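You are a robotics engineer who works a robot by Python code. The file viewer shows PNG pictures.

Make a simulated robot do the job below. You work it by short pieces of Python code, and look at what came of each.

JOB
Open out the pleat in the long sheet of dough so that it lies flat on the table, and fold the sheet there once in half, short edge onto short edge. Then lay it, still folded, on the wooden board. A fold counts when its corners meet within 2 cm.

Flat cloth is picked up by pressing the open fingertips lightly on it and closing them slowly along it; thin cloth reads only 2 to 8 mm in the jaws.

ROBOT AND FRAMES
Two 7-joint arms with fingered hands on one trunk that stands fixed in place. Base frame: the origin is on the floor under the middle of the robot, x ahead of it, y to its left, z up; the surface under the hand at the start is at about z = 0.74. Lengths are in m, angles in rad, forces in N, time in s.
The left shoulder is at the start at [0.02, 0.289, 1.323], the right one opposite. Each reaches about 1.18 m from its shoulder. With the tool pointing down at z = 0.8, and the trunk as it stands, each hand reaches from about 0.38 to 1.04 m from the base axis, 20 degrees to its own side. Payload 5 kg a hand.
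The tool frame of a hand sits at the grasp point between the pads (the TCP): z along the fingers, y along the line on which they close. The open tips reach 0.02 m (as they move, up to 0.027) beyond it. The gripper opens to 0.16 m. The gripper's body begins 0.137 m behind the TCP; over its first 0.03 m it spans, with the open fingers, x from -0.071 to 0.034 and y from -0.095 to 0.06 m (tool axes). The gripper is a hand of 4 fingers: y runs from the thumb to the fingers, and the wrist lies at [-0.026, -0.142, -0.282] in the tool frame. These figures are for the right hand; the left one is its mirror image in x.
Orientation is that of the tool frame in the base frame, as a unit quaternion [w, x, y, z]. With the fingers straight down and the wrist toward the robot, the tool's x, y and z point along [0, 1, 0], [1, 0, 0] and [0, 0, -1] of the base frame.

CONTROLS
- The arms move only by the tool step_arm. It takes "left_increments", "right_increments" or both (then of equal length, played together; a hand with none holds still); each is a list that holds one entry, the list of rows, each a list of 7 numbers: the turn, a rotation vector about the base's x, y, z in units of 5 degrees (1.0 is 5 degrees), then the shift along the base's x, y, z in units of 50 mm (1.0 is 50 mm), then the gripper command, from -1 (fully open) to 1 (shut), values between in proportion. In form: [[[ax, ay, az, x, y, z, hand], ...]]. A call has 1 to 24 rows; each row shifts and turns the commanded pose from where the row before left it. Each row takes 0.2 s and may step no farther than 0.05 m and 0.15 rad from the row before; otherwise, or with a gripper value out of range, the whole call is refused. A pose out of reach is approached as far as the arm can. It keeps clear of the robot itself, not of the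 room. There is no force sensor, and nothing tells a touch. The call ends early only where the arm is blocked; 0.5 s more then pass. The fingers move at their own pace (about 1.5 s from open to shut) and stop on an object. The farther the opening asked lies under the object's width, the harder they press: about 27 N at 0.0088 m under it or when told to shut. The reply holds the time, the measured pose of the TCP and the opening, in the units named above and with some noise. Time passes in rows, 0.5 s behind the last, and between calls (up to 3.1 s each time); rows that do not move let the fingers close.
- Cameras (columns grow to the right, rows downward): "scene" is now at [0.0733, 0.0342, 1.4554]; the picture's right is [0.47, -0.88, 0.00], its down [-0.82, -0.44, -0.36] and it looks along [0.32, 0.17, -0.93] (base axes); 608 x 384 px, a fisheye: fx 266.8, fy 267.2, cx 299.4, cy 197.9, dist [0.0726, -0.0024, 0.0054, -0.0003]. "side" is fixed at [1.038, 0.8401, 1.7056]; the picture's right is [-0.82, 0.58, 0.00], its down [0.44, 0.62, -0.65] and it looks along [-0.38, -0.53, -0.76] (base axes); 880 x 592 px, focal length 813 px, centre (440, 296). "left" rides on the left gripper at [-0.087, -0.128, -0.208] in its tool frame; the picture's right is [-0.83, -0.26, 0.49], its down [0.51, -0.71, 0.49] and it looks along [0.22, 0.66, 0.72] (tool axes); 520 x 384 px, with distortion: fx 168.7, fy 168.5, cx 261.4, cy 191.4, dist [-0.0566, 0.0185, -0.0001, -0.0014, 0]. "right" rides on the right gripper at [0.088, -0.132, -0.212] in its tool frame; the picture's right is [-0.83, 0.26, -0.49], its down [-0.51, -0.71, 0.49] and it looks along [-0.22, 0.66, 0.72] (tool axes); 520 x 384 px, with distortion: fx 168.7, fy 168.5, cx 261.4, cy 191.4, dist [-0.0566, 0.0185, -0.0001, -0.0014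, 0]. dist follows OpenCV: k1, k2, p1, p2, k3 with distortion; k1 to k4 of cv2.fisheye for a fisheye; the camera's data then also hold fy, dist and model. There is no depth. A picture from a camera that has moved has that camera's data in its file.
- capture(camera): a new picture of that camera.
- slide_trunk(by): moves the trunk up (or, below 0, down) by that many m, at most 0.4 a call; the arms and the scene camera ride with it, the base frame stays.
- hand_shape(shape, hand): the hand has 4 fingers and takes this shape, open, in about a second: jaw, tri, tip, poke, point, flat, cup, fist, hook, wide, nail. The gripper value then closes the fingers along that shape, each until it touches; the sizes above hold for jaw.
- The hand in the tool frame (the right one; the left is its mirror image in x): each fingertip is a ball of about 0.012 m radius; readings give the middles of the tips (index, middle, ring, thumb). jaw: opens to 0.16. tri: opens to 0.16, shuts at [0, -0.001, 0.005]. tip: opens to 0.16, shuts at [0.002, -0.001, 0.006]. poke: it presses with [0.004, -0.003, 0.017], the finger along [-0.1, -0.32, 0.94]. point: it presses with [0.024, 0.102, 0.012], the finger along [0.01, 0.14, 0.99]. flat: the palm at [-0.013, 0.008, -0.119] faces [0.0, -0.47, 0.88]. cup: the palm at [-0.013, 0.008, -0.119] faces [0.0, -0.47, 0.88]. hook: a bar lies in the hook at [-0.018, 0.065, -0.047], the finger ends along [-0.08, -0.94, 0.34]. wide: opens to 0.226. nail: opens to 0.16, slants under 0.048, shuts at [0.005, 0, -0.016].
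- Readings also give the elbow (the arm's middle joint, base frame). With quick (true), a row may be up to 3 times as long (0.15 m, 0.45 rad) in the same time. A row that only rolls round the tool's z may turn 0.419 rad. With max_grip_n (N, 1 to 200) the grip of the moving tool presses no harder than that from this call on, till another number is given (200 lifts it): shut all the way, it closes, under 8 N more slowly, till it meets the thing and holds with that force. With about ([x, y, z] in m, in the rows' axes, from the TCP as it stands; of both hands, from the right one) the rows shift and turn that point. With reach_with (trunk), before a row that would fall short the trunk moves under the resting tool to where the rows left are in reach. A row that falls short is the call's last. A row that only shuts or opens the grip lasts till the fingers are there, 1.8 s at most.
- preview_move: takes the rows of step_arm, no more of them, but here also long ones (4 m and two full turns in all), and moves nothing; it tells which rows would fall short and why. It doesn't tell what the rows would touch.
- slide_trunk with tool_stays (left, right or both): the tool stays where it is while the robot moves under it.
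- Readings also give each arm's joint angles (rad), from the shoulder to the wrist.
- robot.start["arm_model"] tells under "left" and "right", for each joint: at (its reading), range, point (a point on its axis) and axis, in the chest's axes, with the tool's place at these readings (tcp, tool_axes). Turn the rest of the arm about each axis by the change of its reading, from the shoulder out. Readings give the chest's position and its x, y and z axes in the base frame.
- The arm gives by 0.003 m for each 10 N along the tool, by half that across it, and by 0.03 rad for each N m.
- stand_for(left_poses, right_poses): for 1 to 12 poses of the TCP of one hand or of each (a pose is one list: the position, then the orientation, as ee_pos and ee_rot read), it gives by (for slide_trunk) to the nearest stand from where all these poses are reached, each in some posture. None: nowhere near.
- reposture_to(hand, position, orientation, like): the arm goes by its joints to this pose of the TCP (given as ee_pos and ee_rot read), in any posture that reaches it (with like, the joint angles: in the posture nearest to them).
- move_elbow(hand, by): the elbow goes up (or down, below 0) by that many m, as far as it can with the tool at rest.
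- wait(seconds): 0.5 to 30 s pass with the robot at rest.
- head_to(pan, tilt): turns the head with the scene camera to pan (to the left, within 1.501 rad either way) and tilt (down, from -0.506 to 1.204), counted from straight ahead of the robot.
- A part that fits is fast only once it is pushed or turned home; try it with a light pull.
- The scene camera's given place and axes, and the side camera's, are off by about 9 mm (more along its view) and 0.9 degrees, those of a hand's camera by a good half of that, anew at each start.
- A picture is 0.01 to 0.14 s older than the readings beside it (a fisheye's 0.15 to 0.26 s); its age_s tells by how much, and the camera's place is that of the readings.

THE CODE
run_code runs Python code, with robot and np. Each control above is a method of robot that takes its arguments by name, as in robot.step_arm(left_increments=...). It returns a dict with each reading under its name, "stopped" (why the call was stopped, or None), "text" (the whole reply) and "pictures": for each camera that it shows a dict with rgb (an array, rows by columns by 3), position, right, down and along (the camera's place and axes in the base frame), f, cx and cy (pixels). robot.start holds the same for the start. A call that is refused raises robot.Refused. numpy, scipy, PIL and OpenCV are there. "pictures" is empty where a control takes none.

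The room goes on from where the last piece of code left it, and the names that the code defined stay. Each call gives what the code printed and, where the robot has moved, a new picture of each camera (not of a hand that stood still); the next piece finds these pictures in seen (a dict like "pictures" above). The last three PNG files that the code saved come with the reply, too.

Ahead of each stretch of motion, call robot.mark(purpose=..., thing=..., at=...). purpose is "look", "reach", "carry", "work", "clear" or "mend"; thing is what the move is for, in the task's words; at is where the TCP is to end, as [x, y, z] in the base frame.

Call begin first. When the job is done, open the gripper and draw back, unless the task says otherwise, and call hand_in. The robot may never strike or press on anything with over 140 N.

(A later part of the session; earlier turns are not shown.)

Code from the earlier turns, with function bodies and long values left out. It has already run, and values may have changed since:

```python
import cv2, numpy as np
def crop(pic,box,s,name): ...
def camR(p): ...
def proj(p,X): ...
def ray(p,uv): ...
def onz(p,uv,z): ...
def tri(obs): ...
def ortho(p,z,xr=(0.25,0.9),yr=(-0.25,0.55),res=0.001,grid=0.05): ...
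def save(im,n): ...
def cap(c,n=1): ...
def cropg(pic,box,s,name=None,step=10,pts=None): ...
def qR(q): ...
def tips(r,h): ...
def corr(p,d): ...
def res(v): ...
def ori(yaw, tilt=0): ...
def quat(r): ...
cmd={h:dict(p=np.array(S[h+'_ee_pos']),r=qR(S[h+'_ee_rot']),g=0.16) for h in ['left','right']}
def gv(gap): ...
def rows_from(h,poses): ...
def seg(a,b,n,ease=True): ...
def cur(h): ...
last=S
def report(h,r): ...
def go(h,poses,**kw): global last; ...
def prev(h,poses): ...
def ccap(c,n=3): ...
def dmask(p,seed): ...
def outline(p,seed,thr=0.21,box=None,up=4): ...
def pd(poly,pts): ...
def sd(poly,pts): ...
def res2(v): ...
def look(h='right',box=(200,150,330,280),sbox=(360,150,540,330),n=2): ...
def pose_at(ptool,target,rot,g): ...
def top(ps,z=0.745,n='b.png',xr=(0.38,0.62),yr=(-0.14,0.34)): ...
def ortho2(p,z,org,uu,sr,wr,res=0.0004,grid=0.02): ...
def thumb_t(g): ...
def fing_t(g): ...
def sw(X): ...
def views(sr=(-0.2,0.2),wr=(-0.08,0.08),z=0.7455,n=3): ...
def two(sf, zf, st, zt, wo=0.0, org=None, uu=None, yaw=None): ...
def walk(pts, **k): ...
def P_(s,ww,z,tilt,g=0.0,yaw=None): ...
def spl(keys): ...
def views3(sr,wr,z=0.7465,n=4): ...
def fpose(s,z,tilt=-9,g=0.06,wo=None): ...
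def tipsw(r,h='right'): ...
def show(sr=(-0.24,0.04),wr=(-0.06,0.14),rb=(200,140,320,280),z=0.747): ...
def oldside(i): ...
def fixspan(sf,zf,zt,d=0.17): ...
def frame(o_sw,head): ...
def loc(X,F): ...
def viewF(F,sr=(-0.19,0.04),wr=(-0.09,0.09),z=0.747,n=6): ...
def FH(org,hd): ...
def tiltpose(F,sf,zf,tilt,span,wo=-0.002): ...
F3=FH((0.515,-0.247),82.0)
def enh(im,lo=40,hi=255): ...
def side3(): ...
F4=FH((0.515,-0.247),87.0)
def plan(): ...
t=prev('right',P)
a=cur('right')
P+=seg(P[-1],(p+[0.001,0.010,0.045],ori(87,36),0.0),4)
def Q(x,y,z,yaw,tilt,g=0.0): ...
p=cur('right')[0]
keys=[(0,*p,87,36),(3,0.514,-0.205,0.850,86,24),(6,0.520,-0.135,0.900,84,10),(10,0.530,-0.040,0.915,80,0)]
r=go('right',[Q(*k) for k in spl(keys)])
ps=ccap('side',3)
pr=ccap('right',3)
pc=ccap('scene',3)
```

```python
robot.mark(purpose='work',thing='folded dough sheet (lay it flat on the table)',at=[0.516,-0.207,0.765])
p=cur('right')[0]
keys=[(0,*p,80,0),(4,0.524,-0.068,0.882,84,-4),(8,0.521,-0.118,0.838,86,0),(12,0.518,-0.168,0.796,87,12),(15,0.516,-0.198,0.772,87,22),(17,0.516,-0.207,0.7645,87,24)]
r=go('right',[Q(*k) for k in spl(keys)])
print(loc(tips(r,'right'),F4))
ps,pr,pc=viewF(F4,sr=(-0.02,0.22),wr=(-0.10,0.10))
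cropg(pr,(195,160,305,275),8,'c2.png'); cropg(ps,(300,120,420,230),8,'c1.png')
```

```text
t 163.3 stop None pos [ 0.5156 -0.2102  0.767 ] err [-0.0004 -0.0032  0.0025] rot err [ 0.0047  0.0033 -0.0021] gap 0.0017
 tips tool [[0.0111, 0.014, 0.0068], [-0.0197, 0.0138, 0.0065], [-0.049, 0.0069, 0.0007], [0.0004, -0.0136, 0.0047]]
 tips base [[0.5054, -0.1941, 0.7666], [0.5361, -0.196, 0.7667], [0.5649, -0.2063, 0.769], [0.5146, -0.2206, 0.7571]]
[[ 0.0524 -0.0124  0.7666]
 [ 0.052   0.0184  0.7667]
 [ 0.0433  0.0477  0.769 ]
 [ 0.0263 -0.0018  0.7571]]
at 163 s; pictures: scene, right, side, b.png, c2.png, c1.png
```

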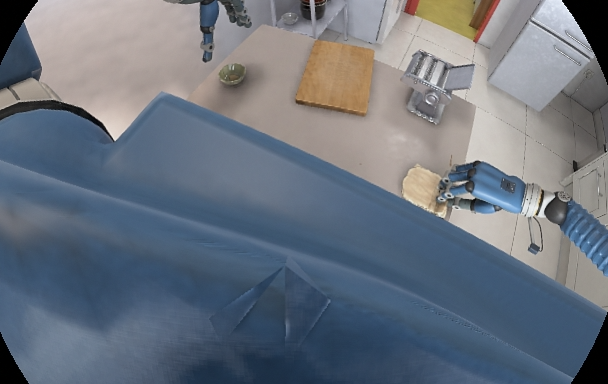

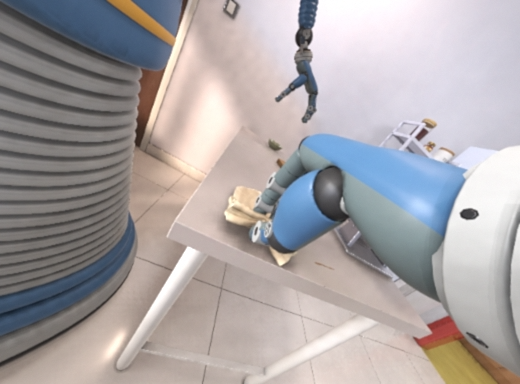

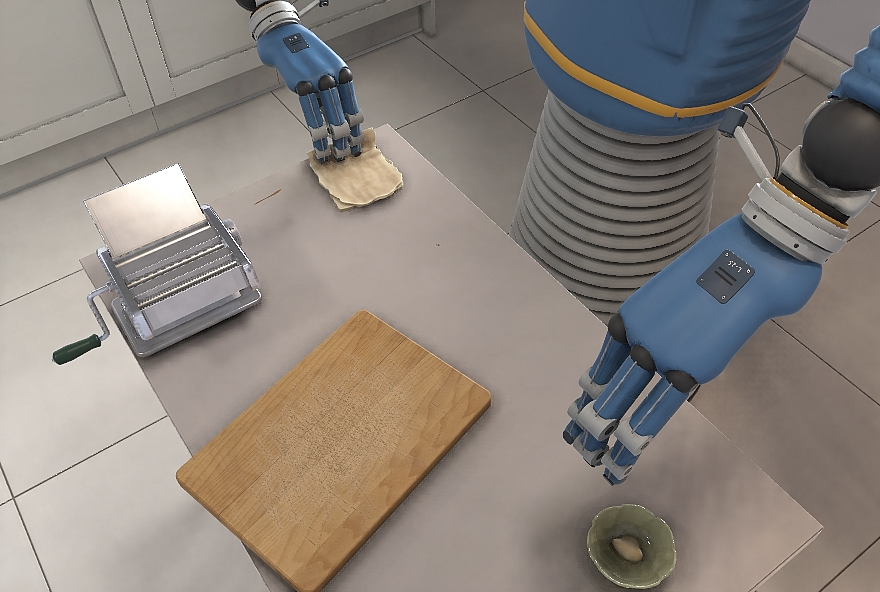

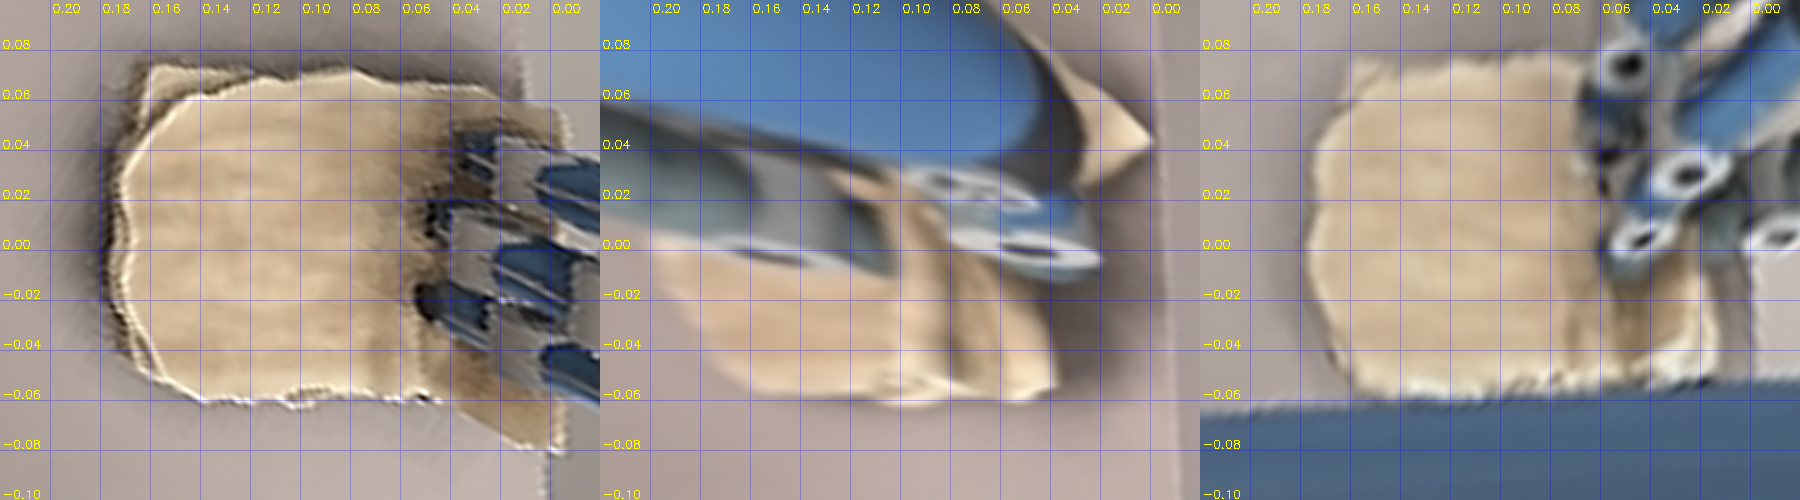

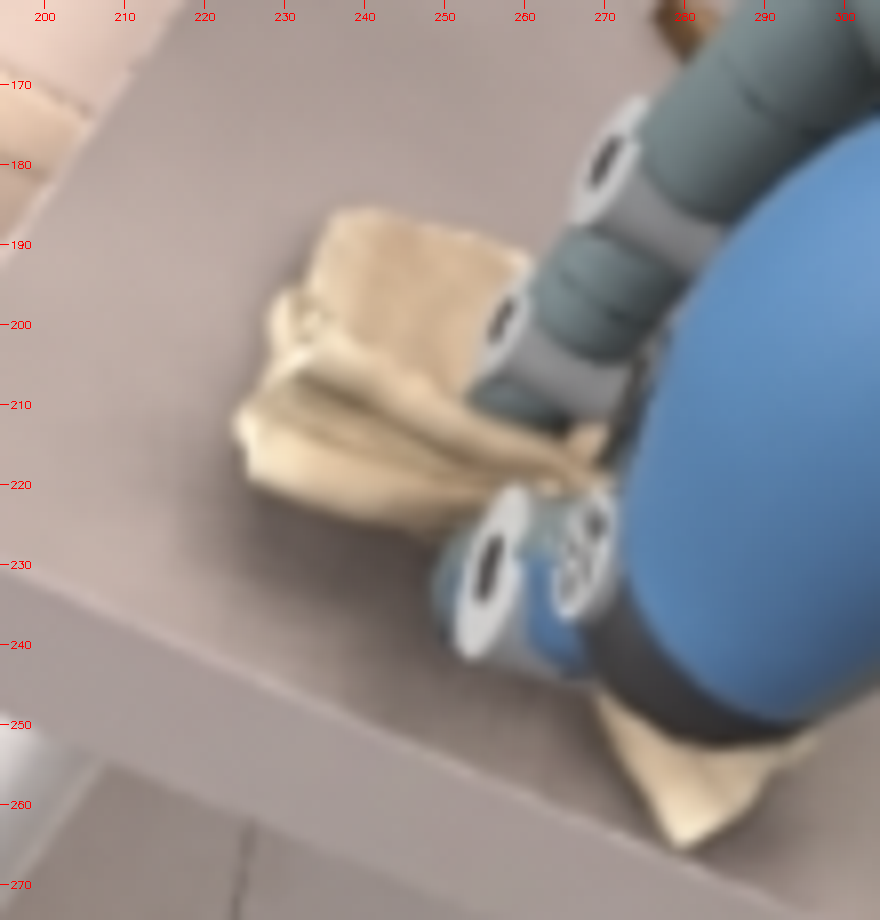

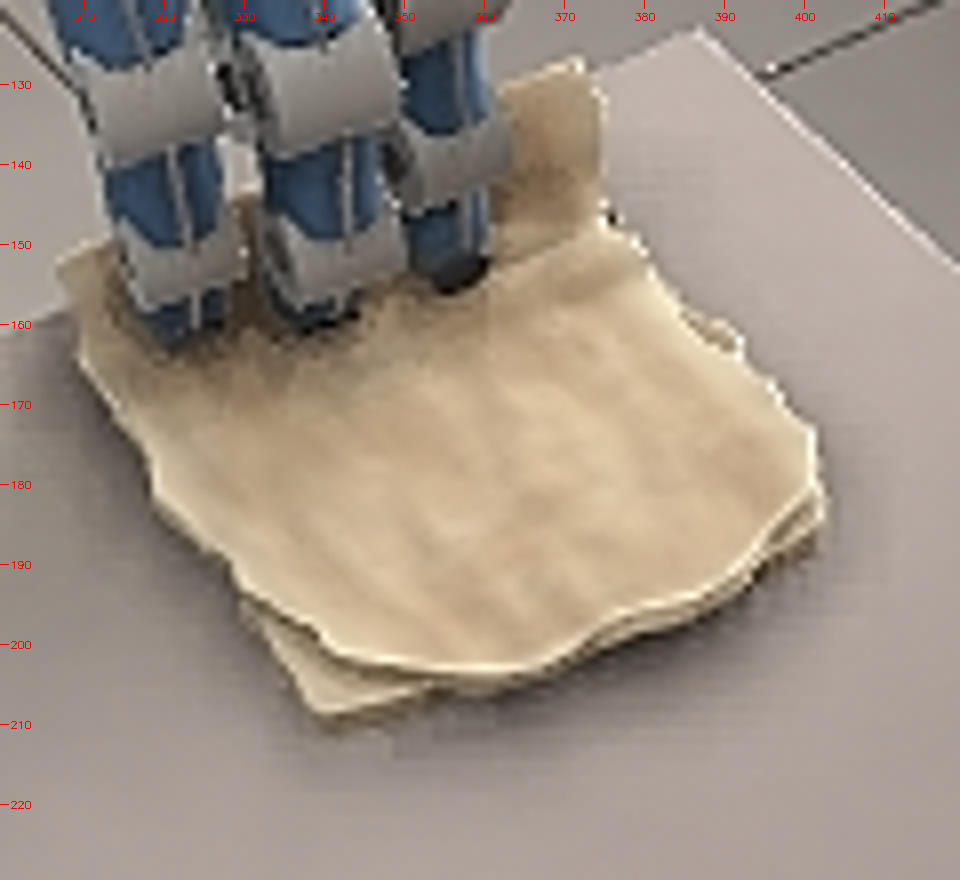

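```python
robot.mark(purpose='clear',thing='folded dough sheet',at=[0.514,-0.238,0.785])
keys=[(0,0.055,0.7640,0.030,0.7535),(2,0.056,0.7615,0.012,0.7545),(4,0.056,0.7600,-0.012,0.7550),(6,0.056,0.7620,-0.030,0.7540),(9,0.052,0.795,-0.036,0.768)]
P=[two(*k,wo=0.001,**F4) for k in spl(keys)]
print(np.round(cur('right')[0],4),np.round(P[0][0],4),[round(p[2],3) for p in P])
r=go('right',P)
print(loc(tips(r,'right'),F4))
robot.wait(seconds=1.0)
ps,pr,pc=viewF(F4,sr=(-0.02,0.22),wr=(-0.10,0.10))
cropg(pr,(195,170,315,290),8,'c2.png'); cropg(ps,(300,120,420,230),8,'c1.png')
```

```text
[ 0.516  -0.207   0.7645] [ 0.516  -0.2091  0.764 ] [np.float64(0.009), np.float64(0.019), np.float64(0.031), np.float64(0.042), np.float64(0.053), np.float64(0.061), np.float64(0.064), np.float64(0.065), np.float64(0.066)]
t 165.7 stop None pos [ 0.5136 -0.2416  0.7893] err [-0.0008 -0.0017  0.0022] rot err [ 0.0026 -0.0002  0.0017] gap 0.0656
 tips tool [[0.0116, 0.0451, 0.0059], [-0.0201, 0.0453, 0.006], [-0.0496, 0.0458, 0.0], [-0.0012, -0.0465, 0.0044]]
 tips base [[0.5043, -0.1964, 0.7977], [0.5359, -0.1977, 0.7977], [0.5653, -0.2006, 0.8035], [0.5126, -0.2844, 0.7707]]
[[ 0.05   -0.0134  0.7977]
 [ 0.0503  0.0183  0.7977]
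 [ 0.0489  0.0478  0.8035]
 [-0.0375 -0.0004  0.7707]]
at 167 s; pictures: scene, right, side, b.png, c2.png, c1.png
```

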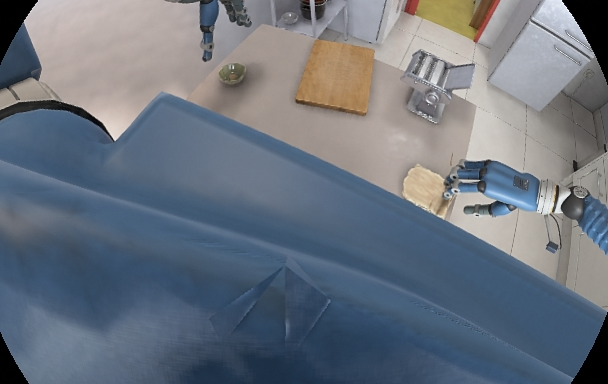

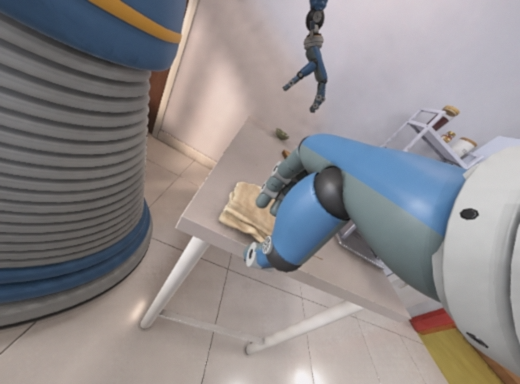

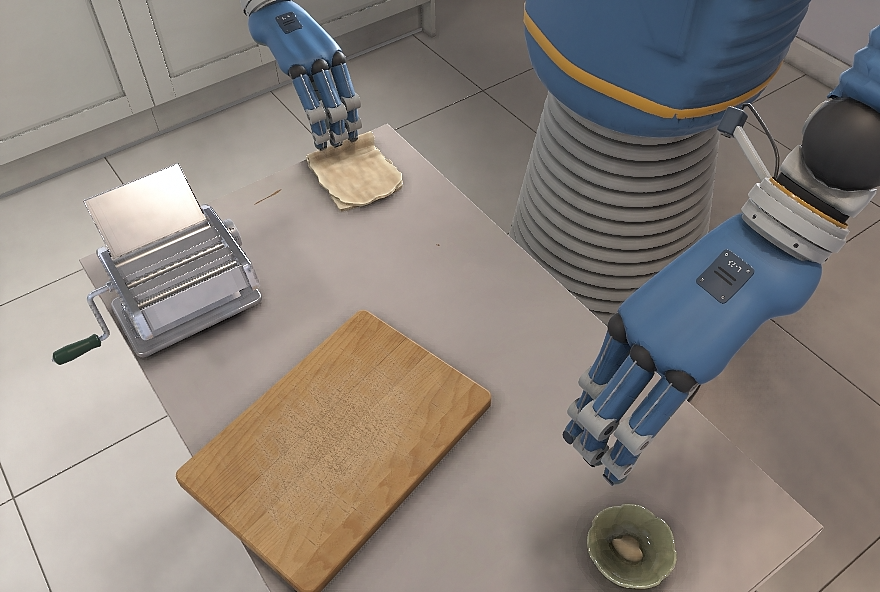

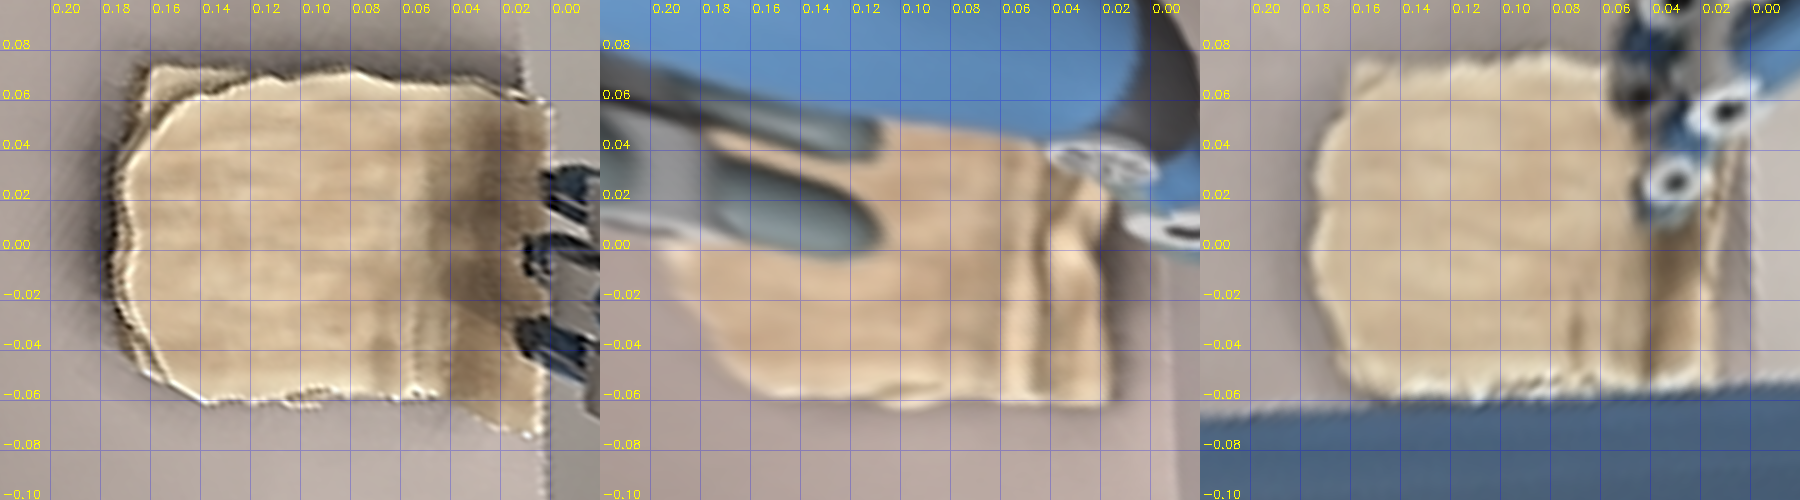

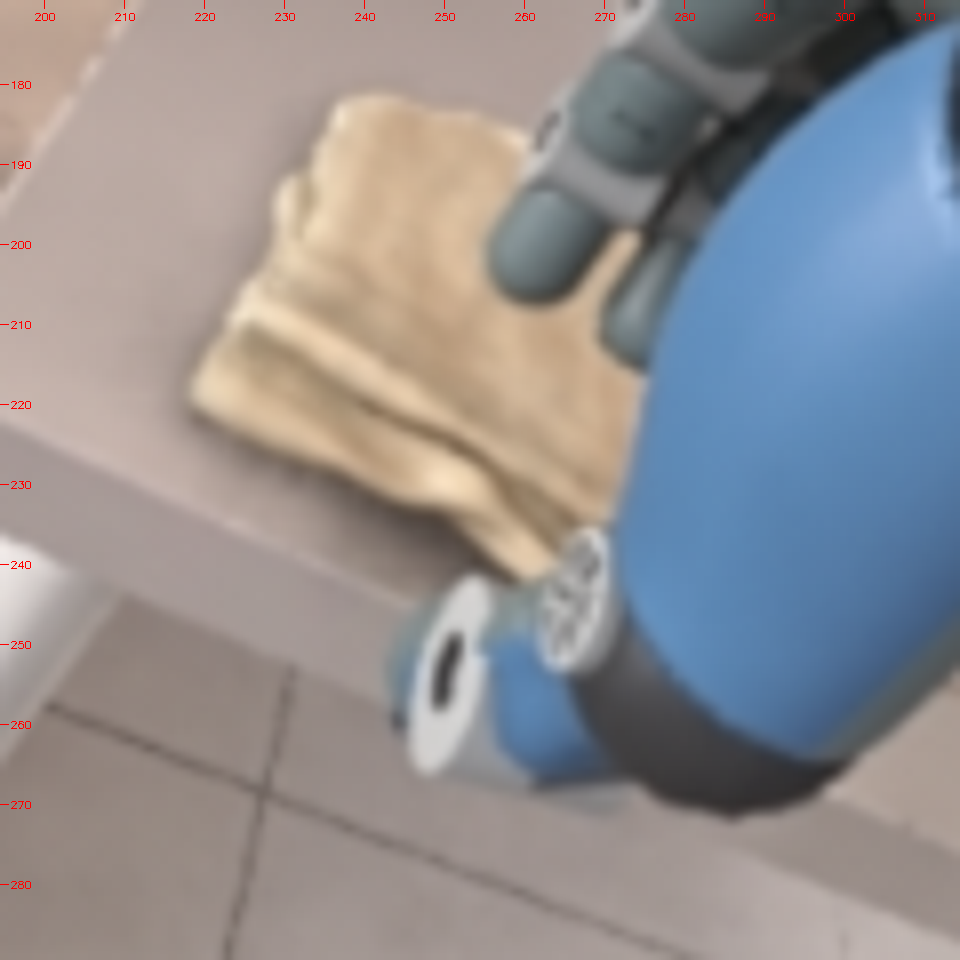

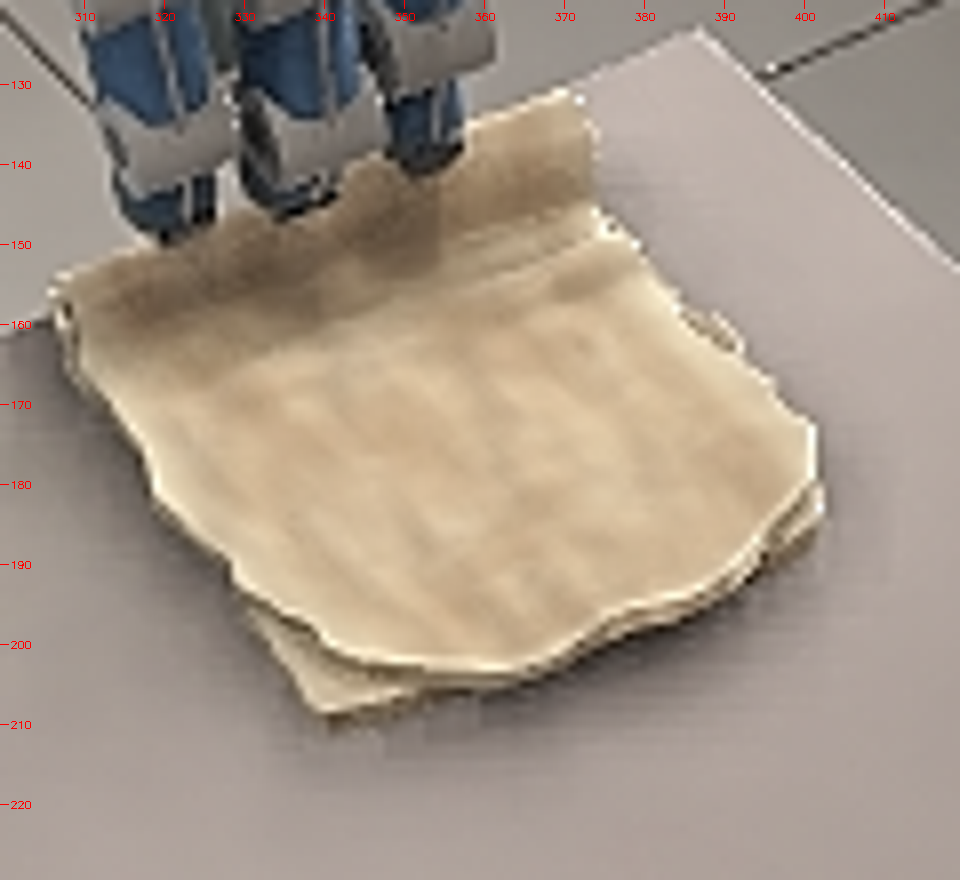

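```python
psA=ccap('side',8); pcA=ccap('scene',6)
def FP(F,s,ww,z): uu=F['uu']; return F['org']+uu*s+np.array([uu[1],-uu[0],0])*ww+[0,0,z]
def idx(s,ww,z,zt,g,yaw,F=F4):
    f=np.array(fing_t(g)); t=np.array(thumb_t(g)); f[0]=0.0105
    tilt=np.degrees(np.arcsin((z-zt)/(f[1]-t[1]))-np.arctan2(-(f[2]-t[2]),f[1]-t[1]))
    return pose_at(f,FP(F,s,ww,z),ori(yaw,tilt),g)
keys=[(0,0.052,-0.012,0.795,0.768,0.066,87),(2,0.085,0.003,0.800,0.787,0.09,86),(5,0.165,0.045,0.796,0.794,0.145,82),(7,0.192,0.060,0.786,0.790,0.159,80),(10,0.193,0.060,0.7580,0.766,0.159,80),(11,0.192,0.060,0.7530,0.760,0.159,80),(15,0.179,0.060,0.7530,0.7550,0.152,80)]
P=[idx(*k) for k in spl(keys)]
print(np.round(cur('right')[0],4),np.round(P[0][0],4))
robot.mark(purpose='mend',thing='far top corner of the folded dough sheet',at=[float(v) for v in np.round(P[-1][0],3)])
r=go('right',P)
print(loc(tips(r,'right'),F4))
ps,pr,pc=viewF(F4,sr=(-0.02,0.22),wr=(-0.10,0.10))
cropg(pr,(170,160,320,310),6,'c2.png'); cropg(ps,(300,120,420,230),8,'c1.png')
```

```text
[ 0.5144 -0.2399  0.7871] [ 0.5203 -0.2314  0.7947]
t 170.3 stop None pos [ 0.5777 -0.1629  0.7615] err [-0.0016 -0.003   0.0019] rot err [-0.0005  0.0018  0.0023] gap 0.1499
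 tips tool [[0.011, 0.0849, 0.0075], [-0.0196, 0.0874, 0.0057], [-0.0477, 0.0896, 0.0016], [-0.0001, -0.0899, 0.0036]]
 tips base [[0.5814, -0.0774, 0.7537], [0.612, -0.0802, 0.7554], [0.64, -0.0828, 0.7594], [0.5624, -0.2515, 0.7583]]
[[ 0.1728  0.0574  0.7537]
 [ 0.1717  0.0881  0.7554]
 [ 0.1705  0.1163  0.7594]
 [-0.002   0.0476  0.7583]]
at 170 s; pictures: scene, right, side, b.png, c2.png, c1.png
```

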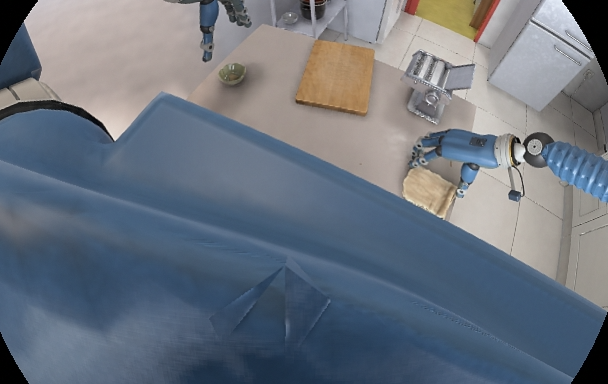

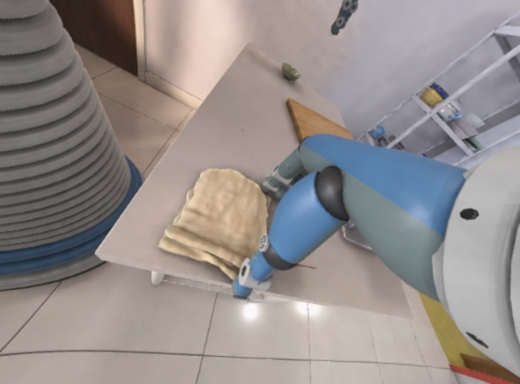

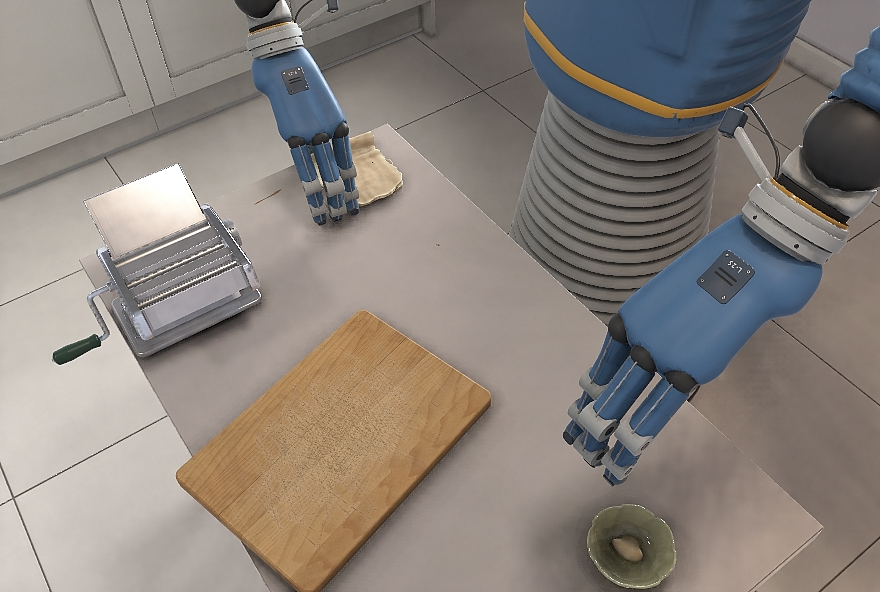

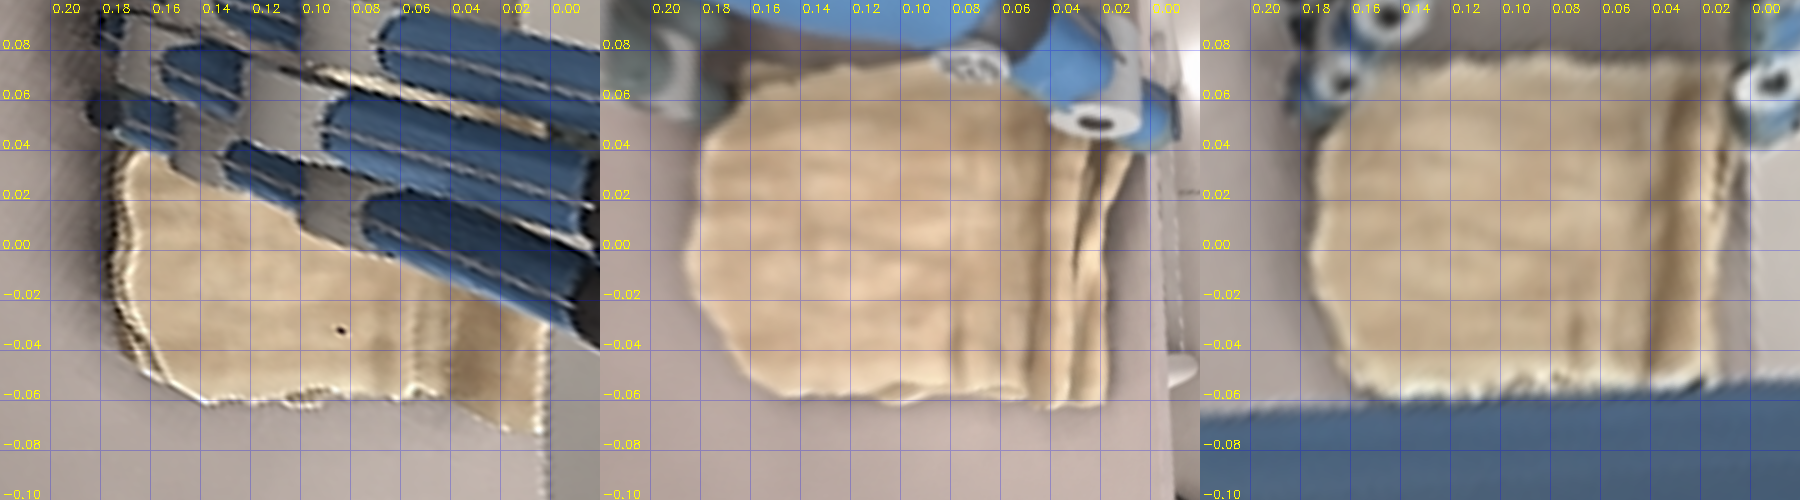

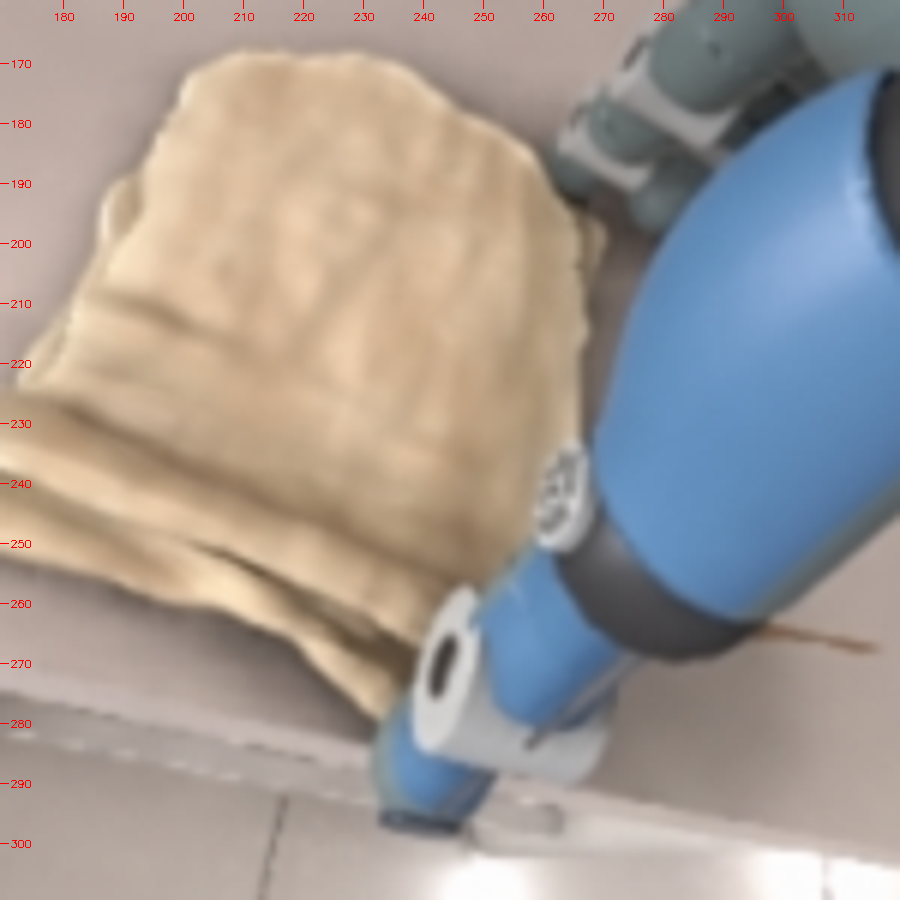

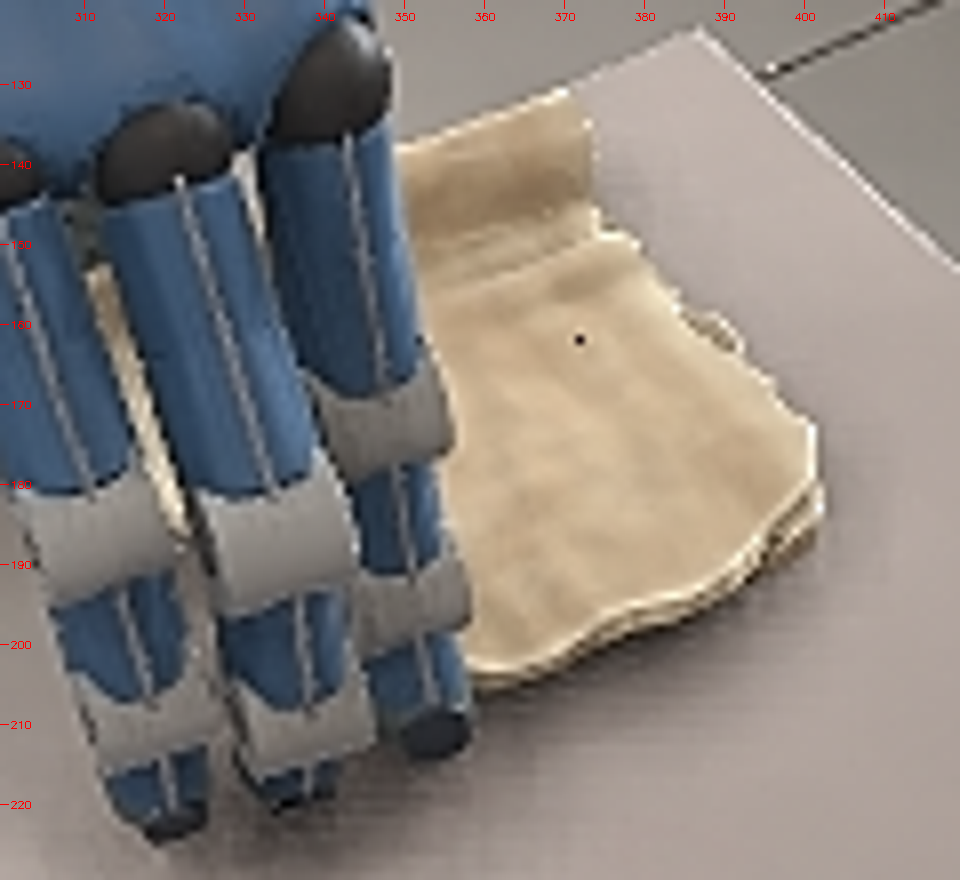

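```python
psB=ccap('side',10); pcB=ccap('scene',8)
box=(345,125,410,215)
a=cropg(psA,box,8,None); b=cropg(psB,box,8,None)
ga=psA['rgb'].astype(float); gb=psB['rgb'].astype(float)
def chrom(g): return (g[...,0]-g[...,2])/(g.sum(2)+1)
d=np.clip(128+(chrom(gb)-chrom(ga))*2500,0,255).astype(np.uint8)
c=cropg(dict(rgb=np.dstack([d]*3)),box,8,None)
save(np.hstack([a,b,c]),'a.png')
kw=dict(sr=(0.10,0.20),wr=(-0.02,0.10),res=0.0002,grid=0.01)
prB=ccap('right',10)
im=ortho2(prB,0.749,F4['org'],F4['uu'],**kw); im2=ortho2(psA,0.749,F4['org'],F4['uu'],**kw)
for q in (im,im2): cv2.circle(q,(int((0.20-0.1728)/0.0002),int((0.10-0.0574)/0.0002)),int(0.011/0.0002),(255,0,0),1)
save(np.hstack([im2,im]),'b.png')
```

```text
at 170 s; pictures: a.png, b.png
```

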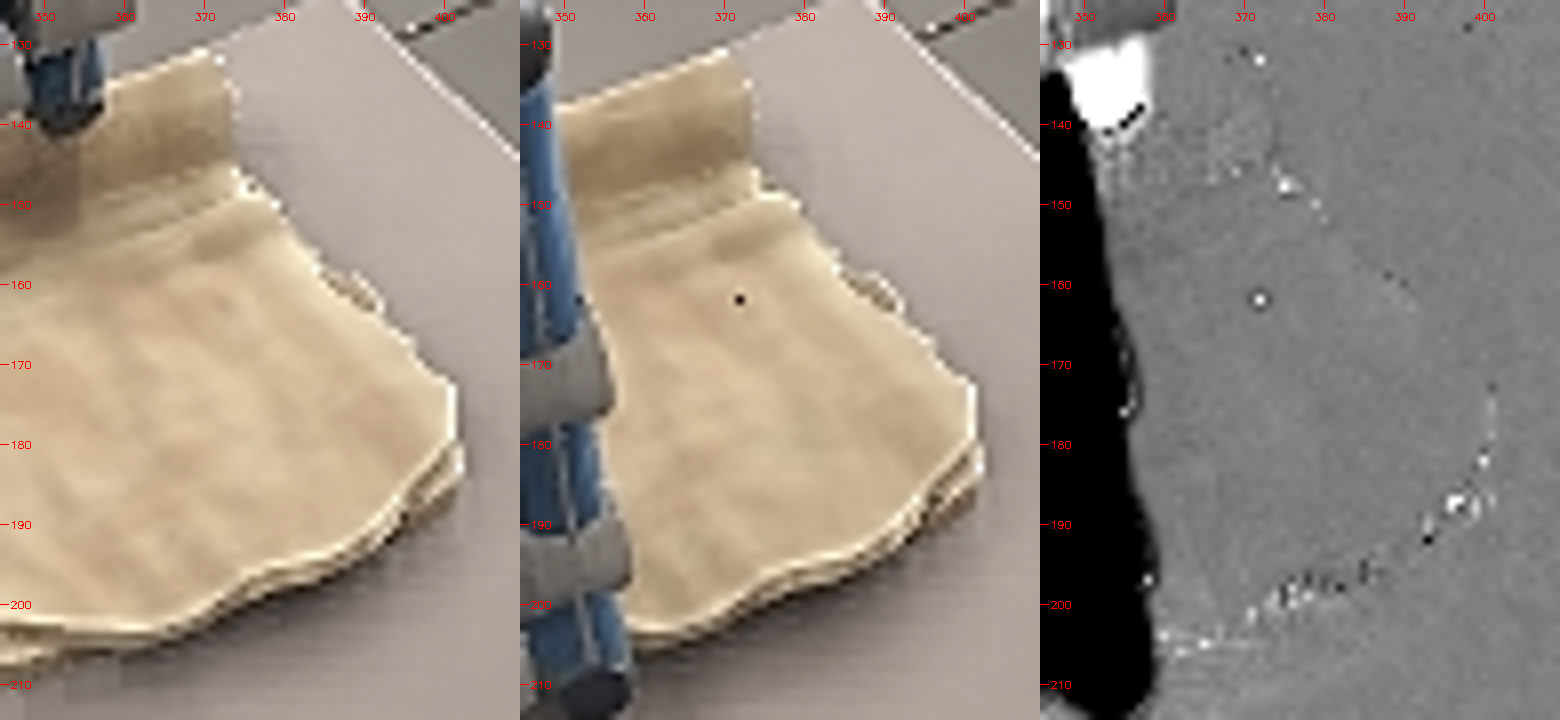

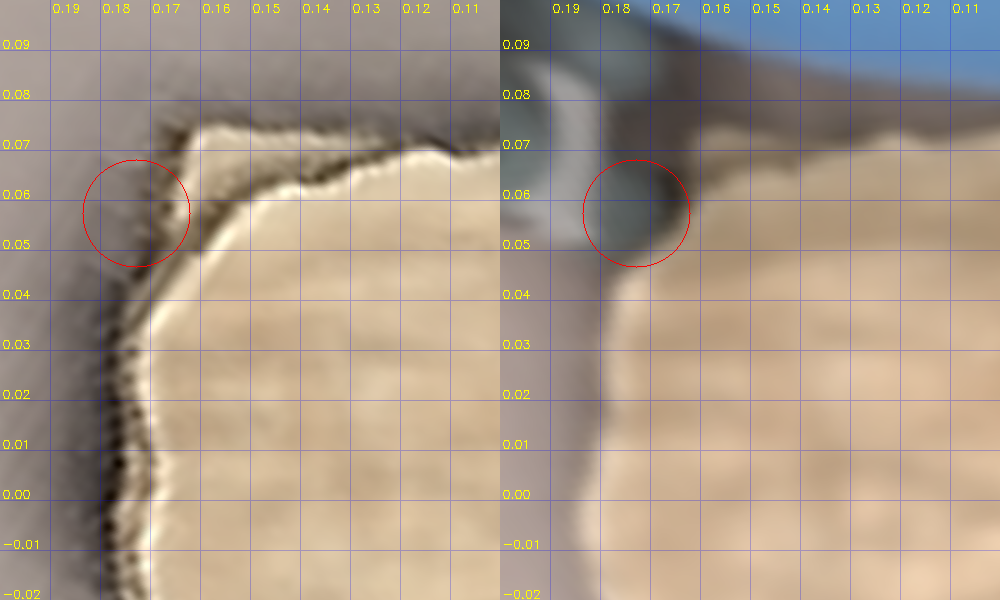

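```python
def go2(PL,PR,**kw):
    global last
    n=max(len(PL),len(PR)); PL=list(PL)+[PL[-1]]*(n-len(PL)); PR=list(PR)+[PR[-1]]*(n-len(PR))
    r=robot.step_arm(left_increments=[rows_from('left',PL)],right_increments=[rows_from('right',PR)],**kw); last=r
    for h,P in (('left',PL),('right',PR)):
        cmd[h]=dict(p=np.array(P[-1][0]),r=P[-1][1],g=P[-1][2]); report(h,r)
    return r
def LF(F,s,ww,z,tilt=-6,g=0.07,dyaw=0):
    f=np.array(fing_t(g)); f[0]=-f[0]
    return pose_at(f,FP(F,s,ww,z),ori(F['yaw']-180+dyaw,tilt),g)
def RF(F,s,ww,z,tilt=25,g=0.05,dyaw=0): return pose_at(np.array(fing_t(g)),FP(F,s,ww,z),ori(F['yaw']+dyaw,tilt),g)
print(cur('left')[0],np.round(np.degrees((ori(0,0).inv()*cur('left')[1]).as_rotvec()),1),cur('left')[2])
hl=LF(F4,0.118,-0.022,0.790)
a=cur('left')
PL=seg(a,hl,20)
# keep the path high until the end
PL=[(p+[0,0,0.05*np.sin(np.pi*((i+1)/20)**1.6)],r_,g) for i,(p,r_,g) in enumerate(PL)]
PL+=[LF(F4,0.118,-0.022,z) for z in (0.777,0.766,0.760,0.7575)]
a=cur('right'); up=(a[0]+[0,-0.004,0.035],a[1],a[2])
hr=RF(F4,0.014,-0.025,0.792,tilt=25,g=0.05,dyaw=-2)
PR=seg(a,up,3,False)+seg(up,hr,10)
PR=PR+[PR[-1]]*(24-len(PR))
print(np.round(max(np.linalg.norm(b[0]-a_[0]) for a_,b in zip([cur('left')]+PL,PL)),4))
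t=robot.preview_move(left_increments=[rows_from('left',PL)],right_increments=[rows_from('right',PR)]); print(t['text'])
```

```text
[0.5832 0.5682 0.9805] [-0.1 -0.1  0. ] 0.16
0.0416
every row is in reach
left fingertips at the last pose, as now bent (base frame): [[0.481, -0.172, 0.756], [0.511, -0.174, 0.755], [0.54, -0.178, 0.761], [0.501, 0.01, 0.778]]
right fingertips at the last pose, as now bent (base frame): [[0.478, -0.19, 0.814], [0.509, -0.19, 0.816], [0.537, -0.194, 0.821], [0.475, -0.35, 0.742]]
at 170 s; pictures: scene, side
```

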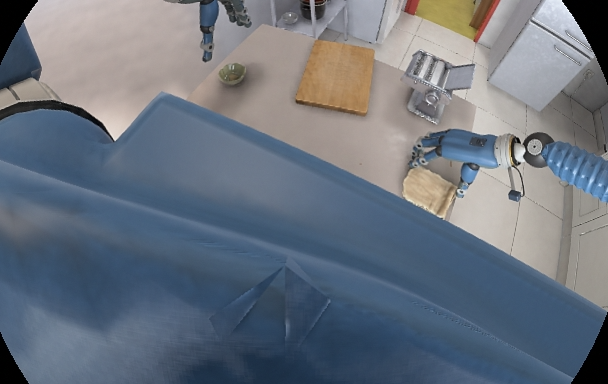

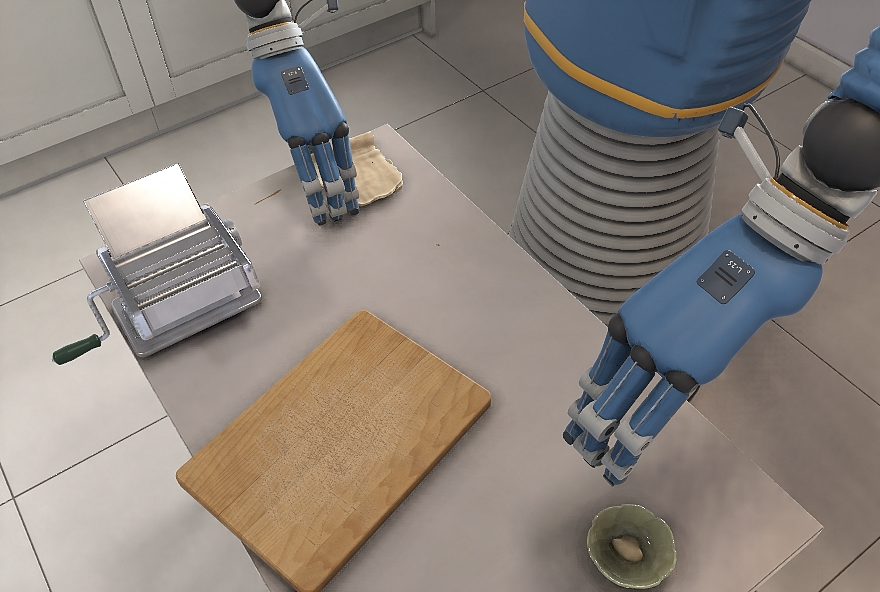

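```python
robot.mark(purpose='mend',thing='top layer of the folded dough sheet',at=[float(v) for v in np.round(PL[-1][0],3)])
r=go2(PL,PR)
print(loc(tips(r,'left'),F4)); print(loc(tips(r,'right'),F4))
def view4(F,sr=(-0.02,0.22),wr=(-0.10,0.10),z=0.747,n=5):
    d={c:ccap(c,n) for c in ('side','scene','right','left')}
    o={c:ortho2(p,z,F['org'],F['uu'],sr=sr,wr=wr) for c,p in d.items()}
    save(np.vstack([np.hstack([o['side'],o['scene']]),np.hstack([o['left'],o['right']])]),'b.png'); return d
D=view4(F4)
cropg(D['right'],(195,170,315,290),8,'c2.png'); cropg(D['left'],(200,150,340,290),7,'c1.png')
```

```text
t 176.0 stop None pos [ 0.4982 -0.0834  0.77  ] err [ 0.0006 -0.0016  0.0013] rot err [-0.0046 -0.0013  0.0022] gap 0.0699
 tips tool [[-0.011, 0.0467, 0.0056], [0.0202, 0.0463, 0.0058], [0.0484, 0.0486, -0.0005], [-0.0003, -0.0495, 0.0055]]
 tips base [[0.4849, -0.1287, 0.7597], [0.5161, -0.1298, 0.7596], [0.5441, -0.1342, 0.7657], [0.5004, -0.0336, 0.7695]]
t 176.0 stop None pos [ 0.4821 -0.2718  0.7856] err [-0.0015 -0.0044  0.0035] rot err [ 0.01    0.001  -0.0026] gap 0.0473
 tips tool [[0.0098, 0.0376, 0.007], [-0.0185, 0.037, 0.0075], [-0.0486, 0.0378, 0.0009], [0.0002, -0.0381, 0.0053]]
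 tips base [[0.4757, -0.2341, 0.7955], [0.5038, -0.237, 0.7948], [0.5336, -0.2418, 0.801], [0.479, -0.3037, 0.7644]]
[[ 0.1166 -0.0362  0.7597]
 [ 0.1171 -0.005   0.7596]
 [ 0.1142  0.0232  0.7657]
 [ 0.2123 -0.0257  0.7695]]
[[ 0.0108 -0.0399  0.7955]
 [ 0.0094 -0.0117  0.7948]
 [ 0.0062  0.0183  0.801 ]
 [-0.0585 -0.033   0.7644]]
at 176 s; pictures: scene, right, left, side, b.png, c2.png, c1.png
```

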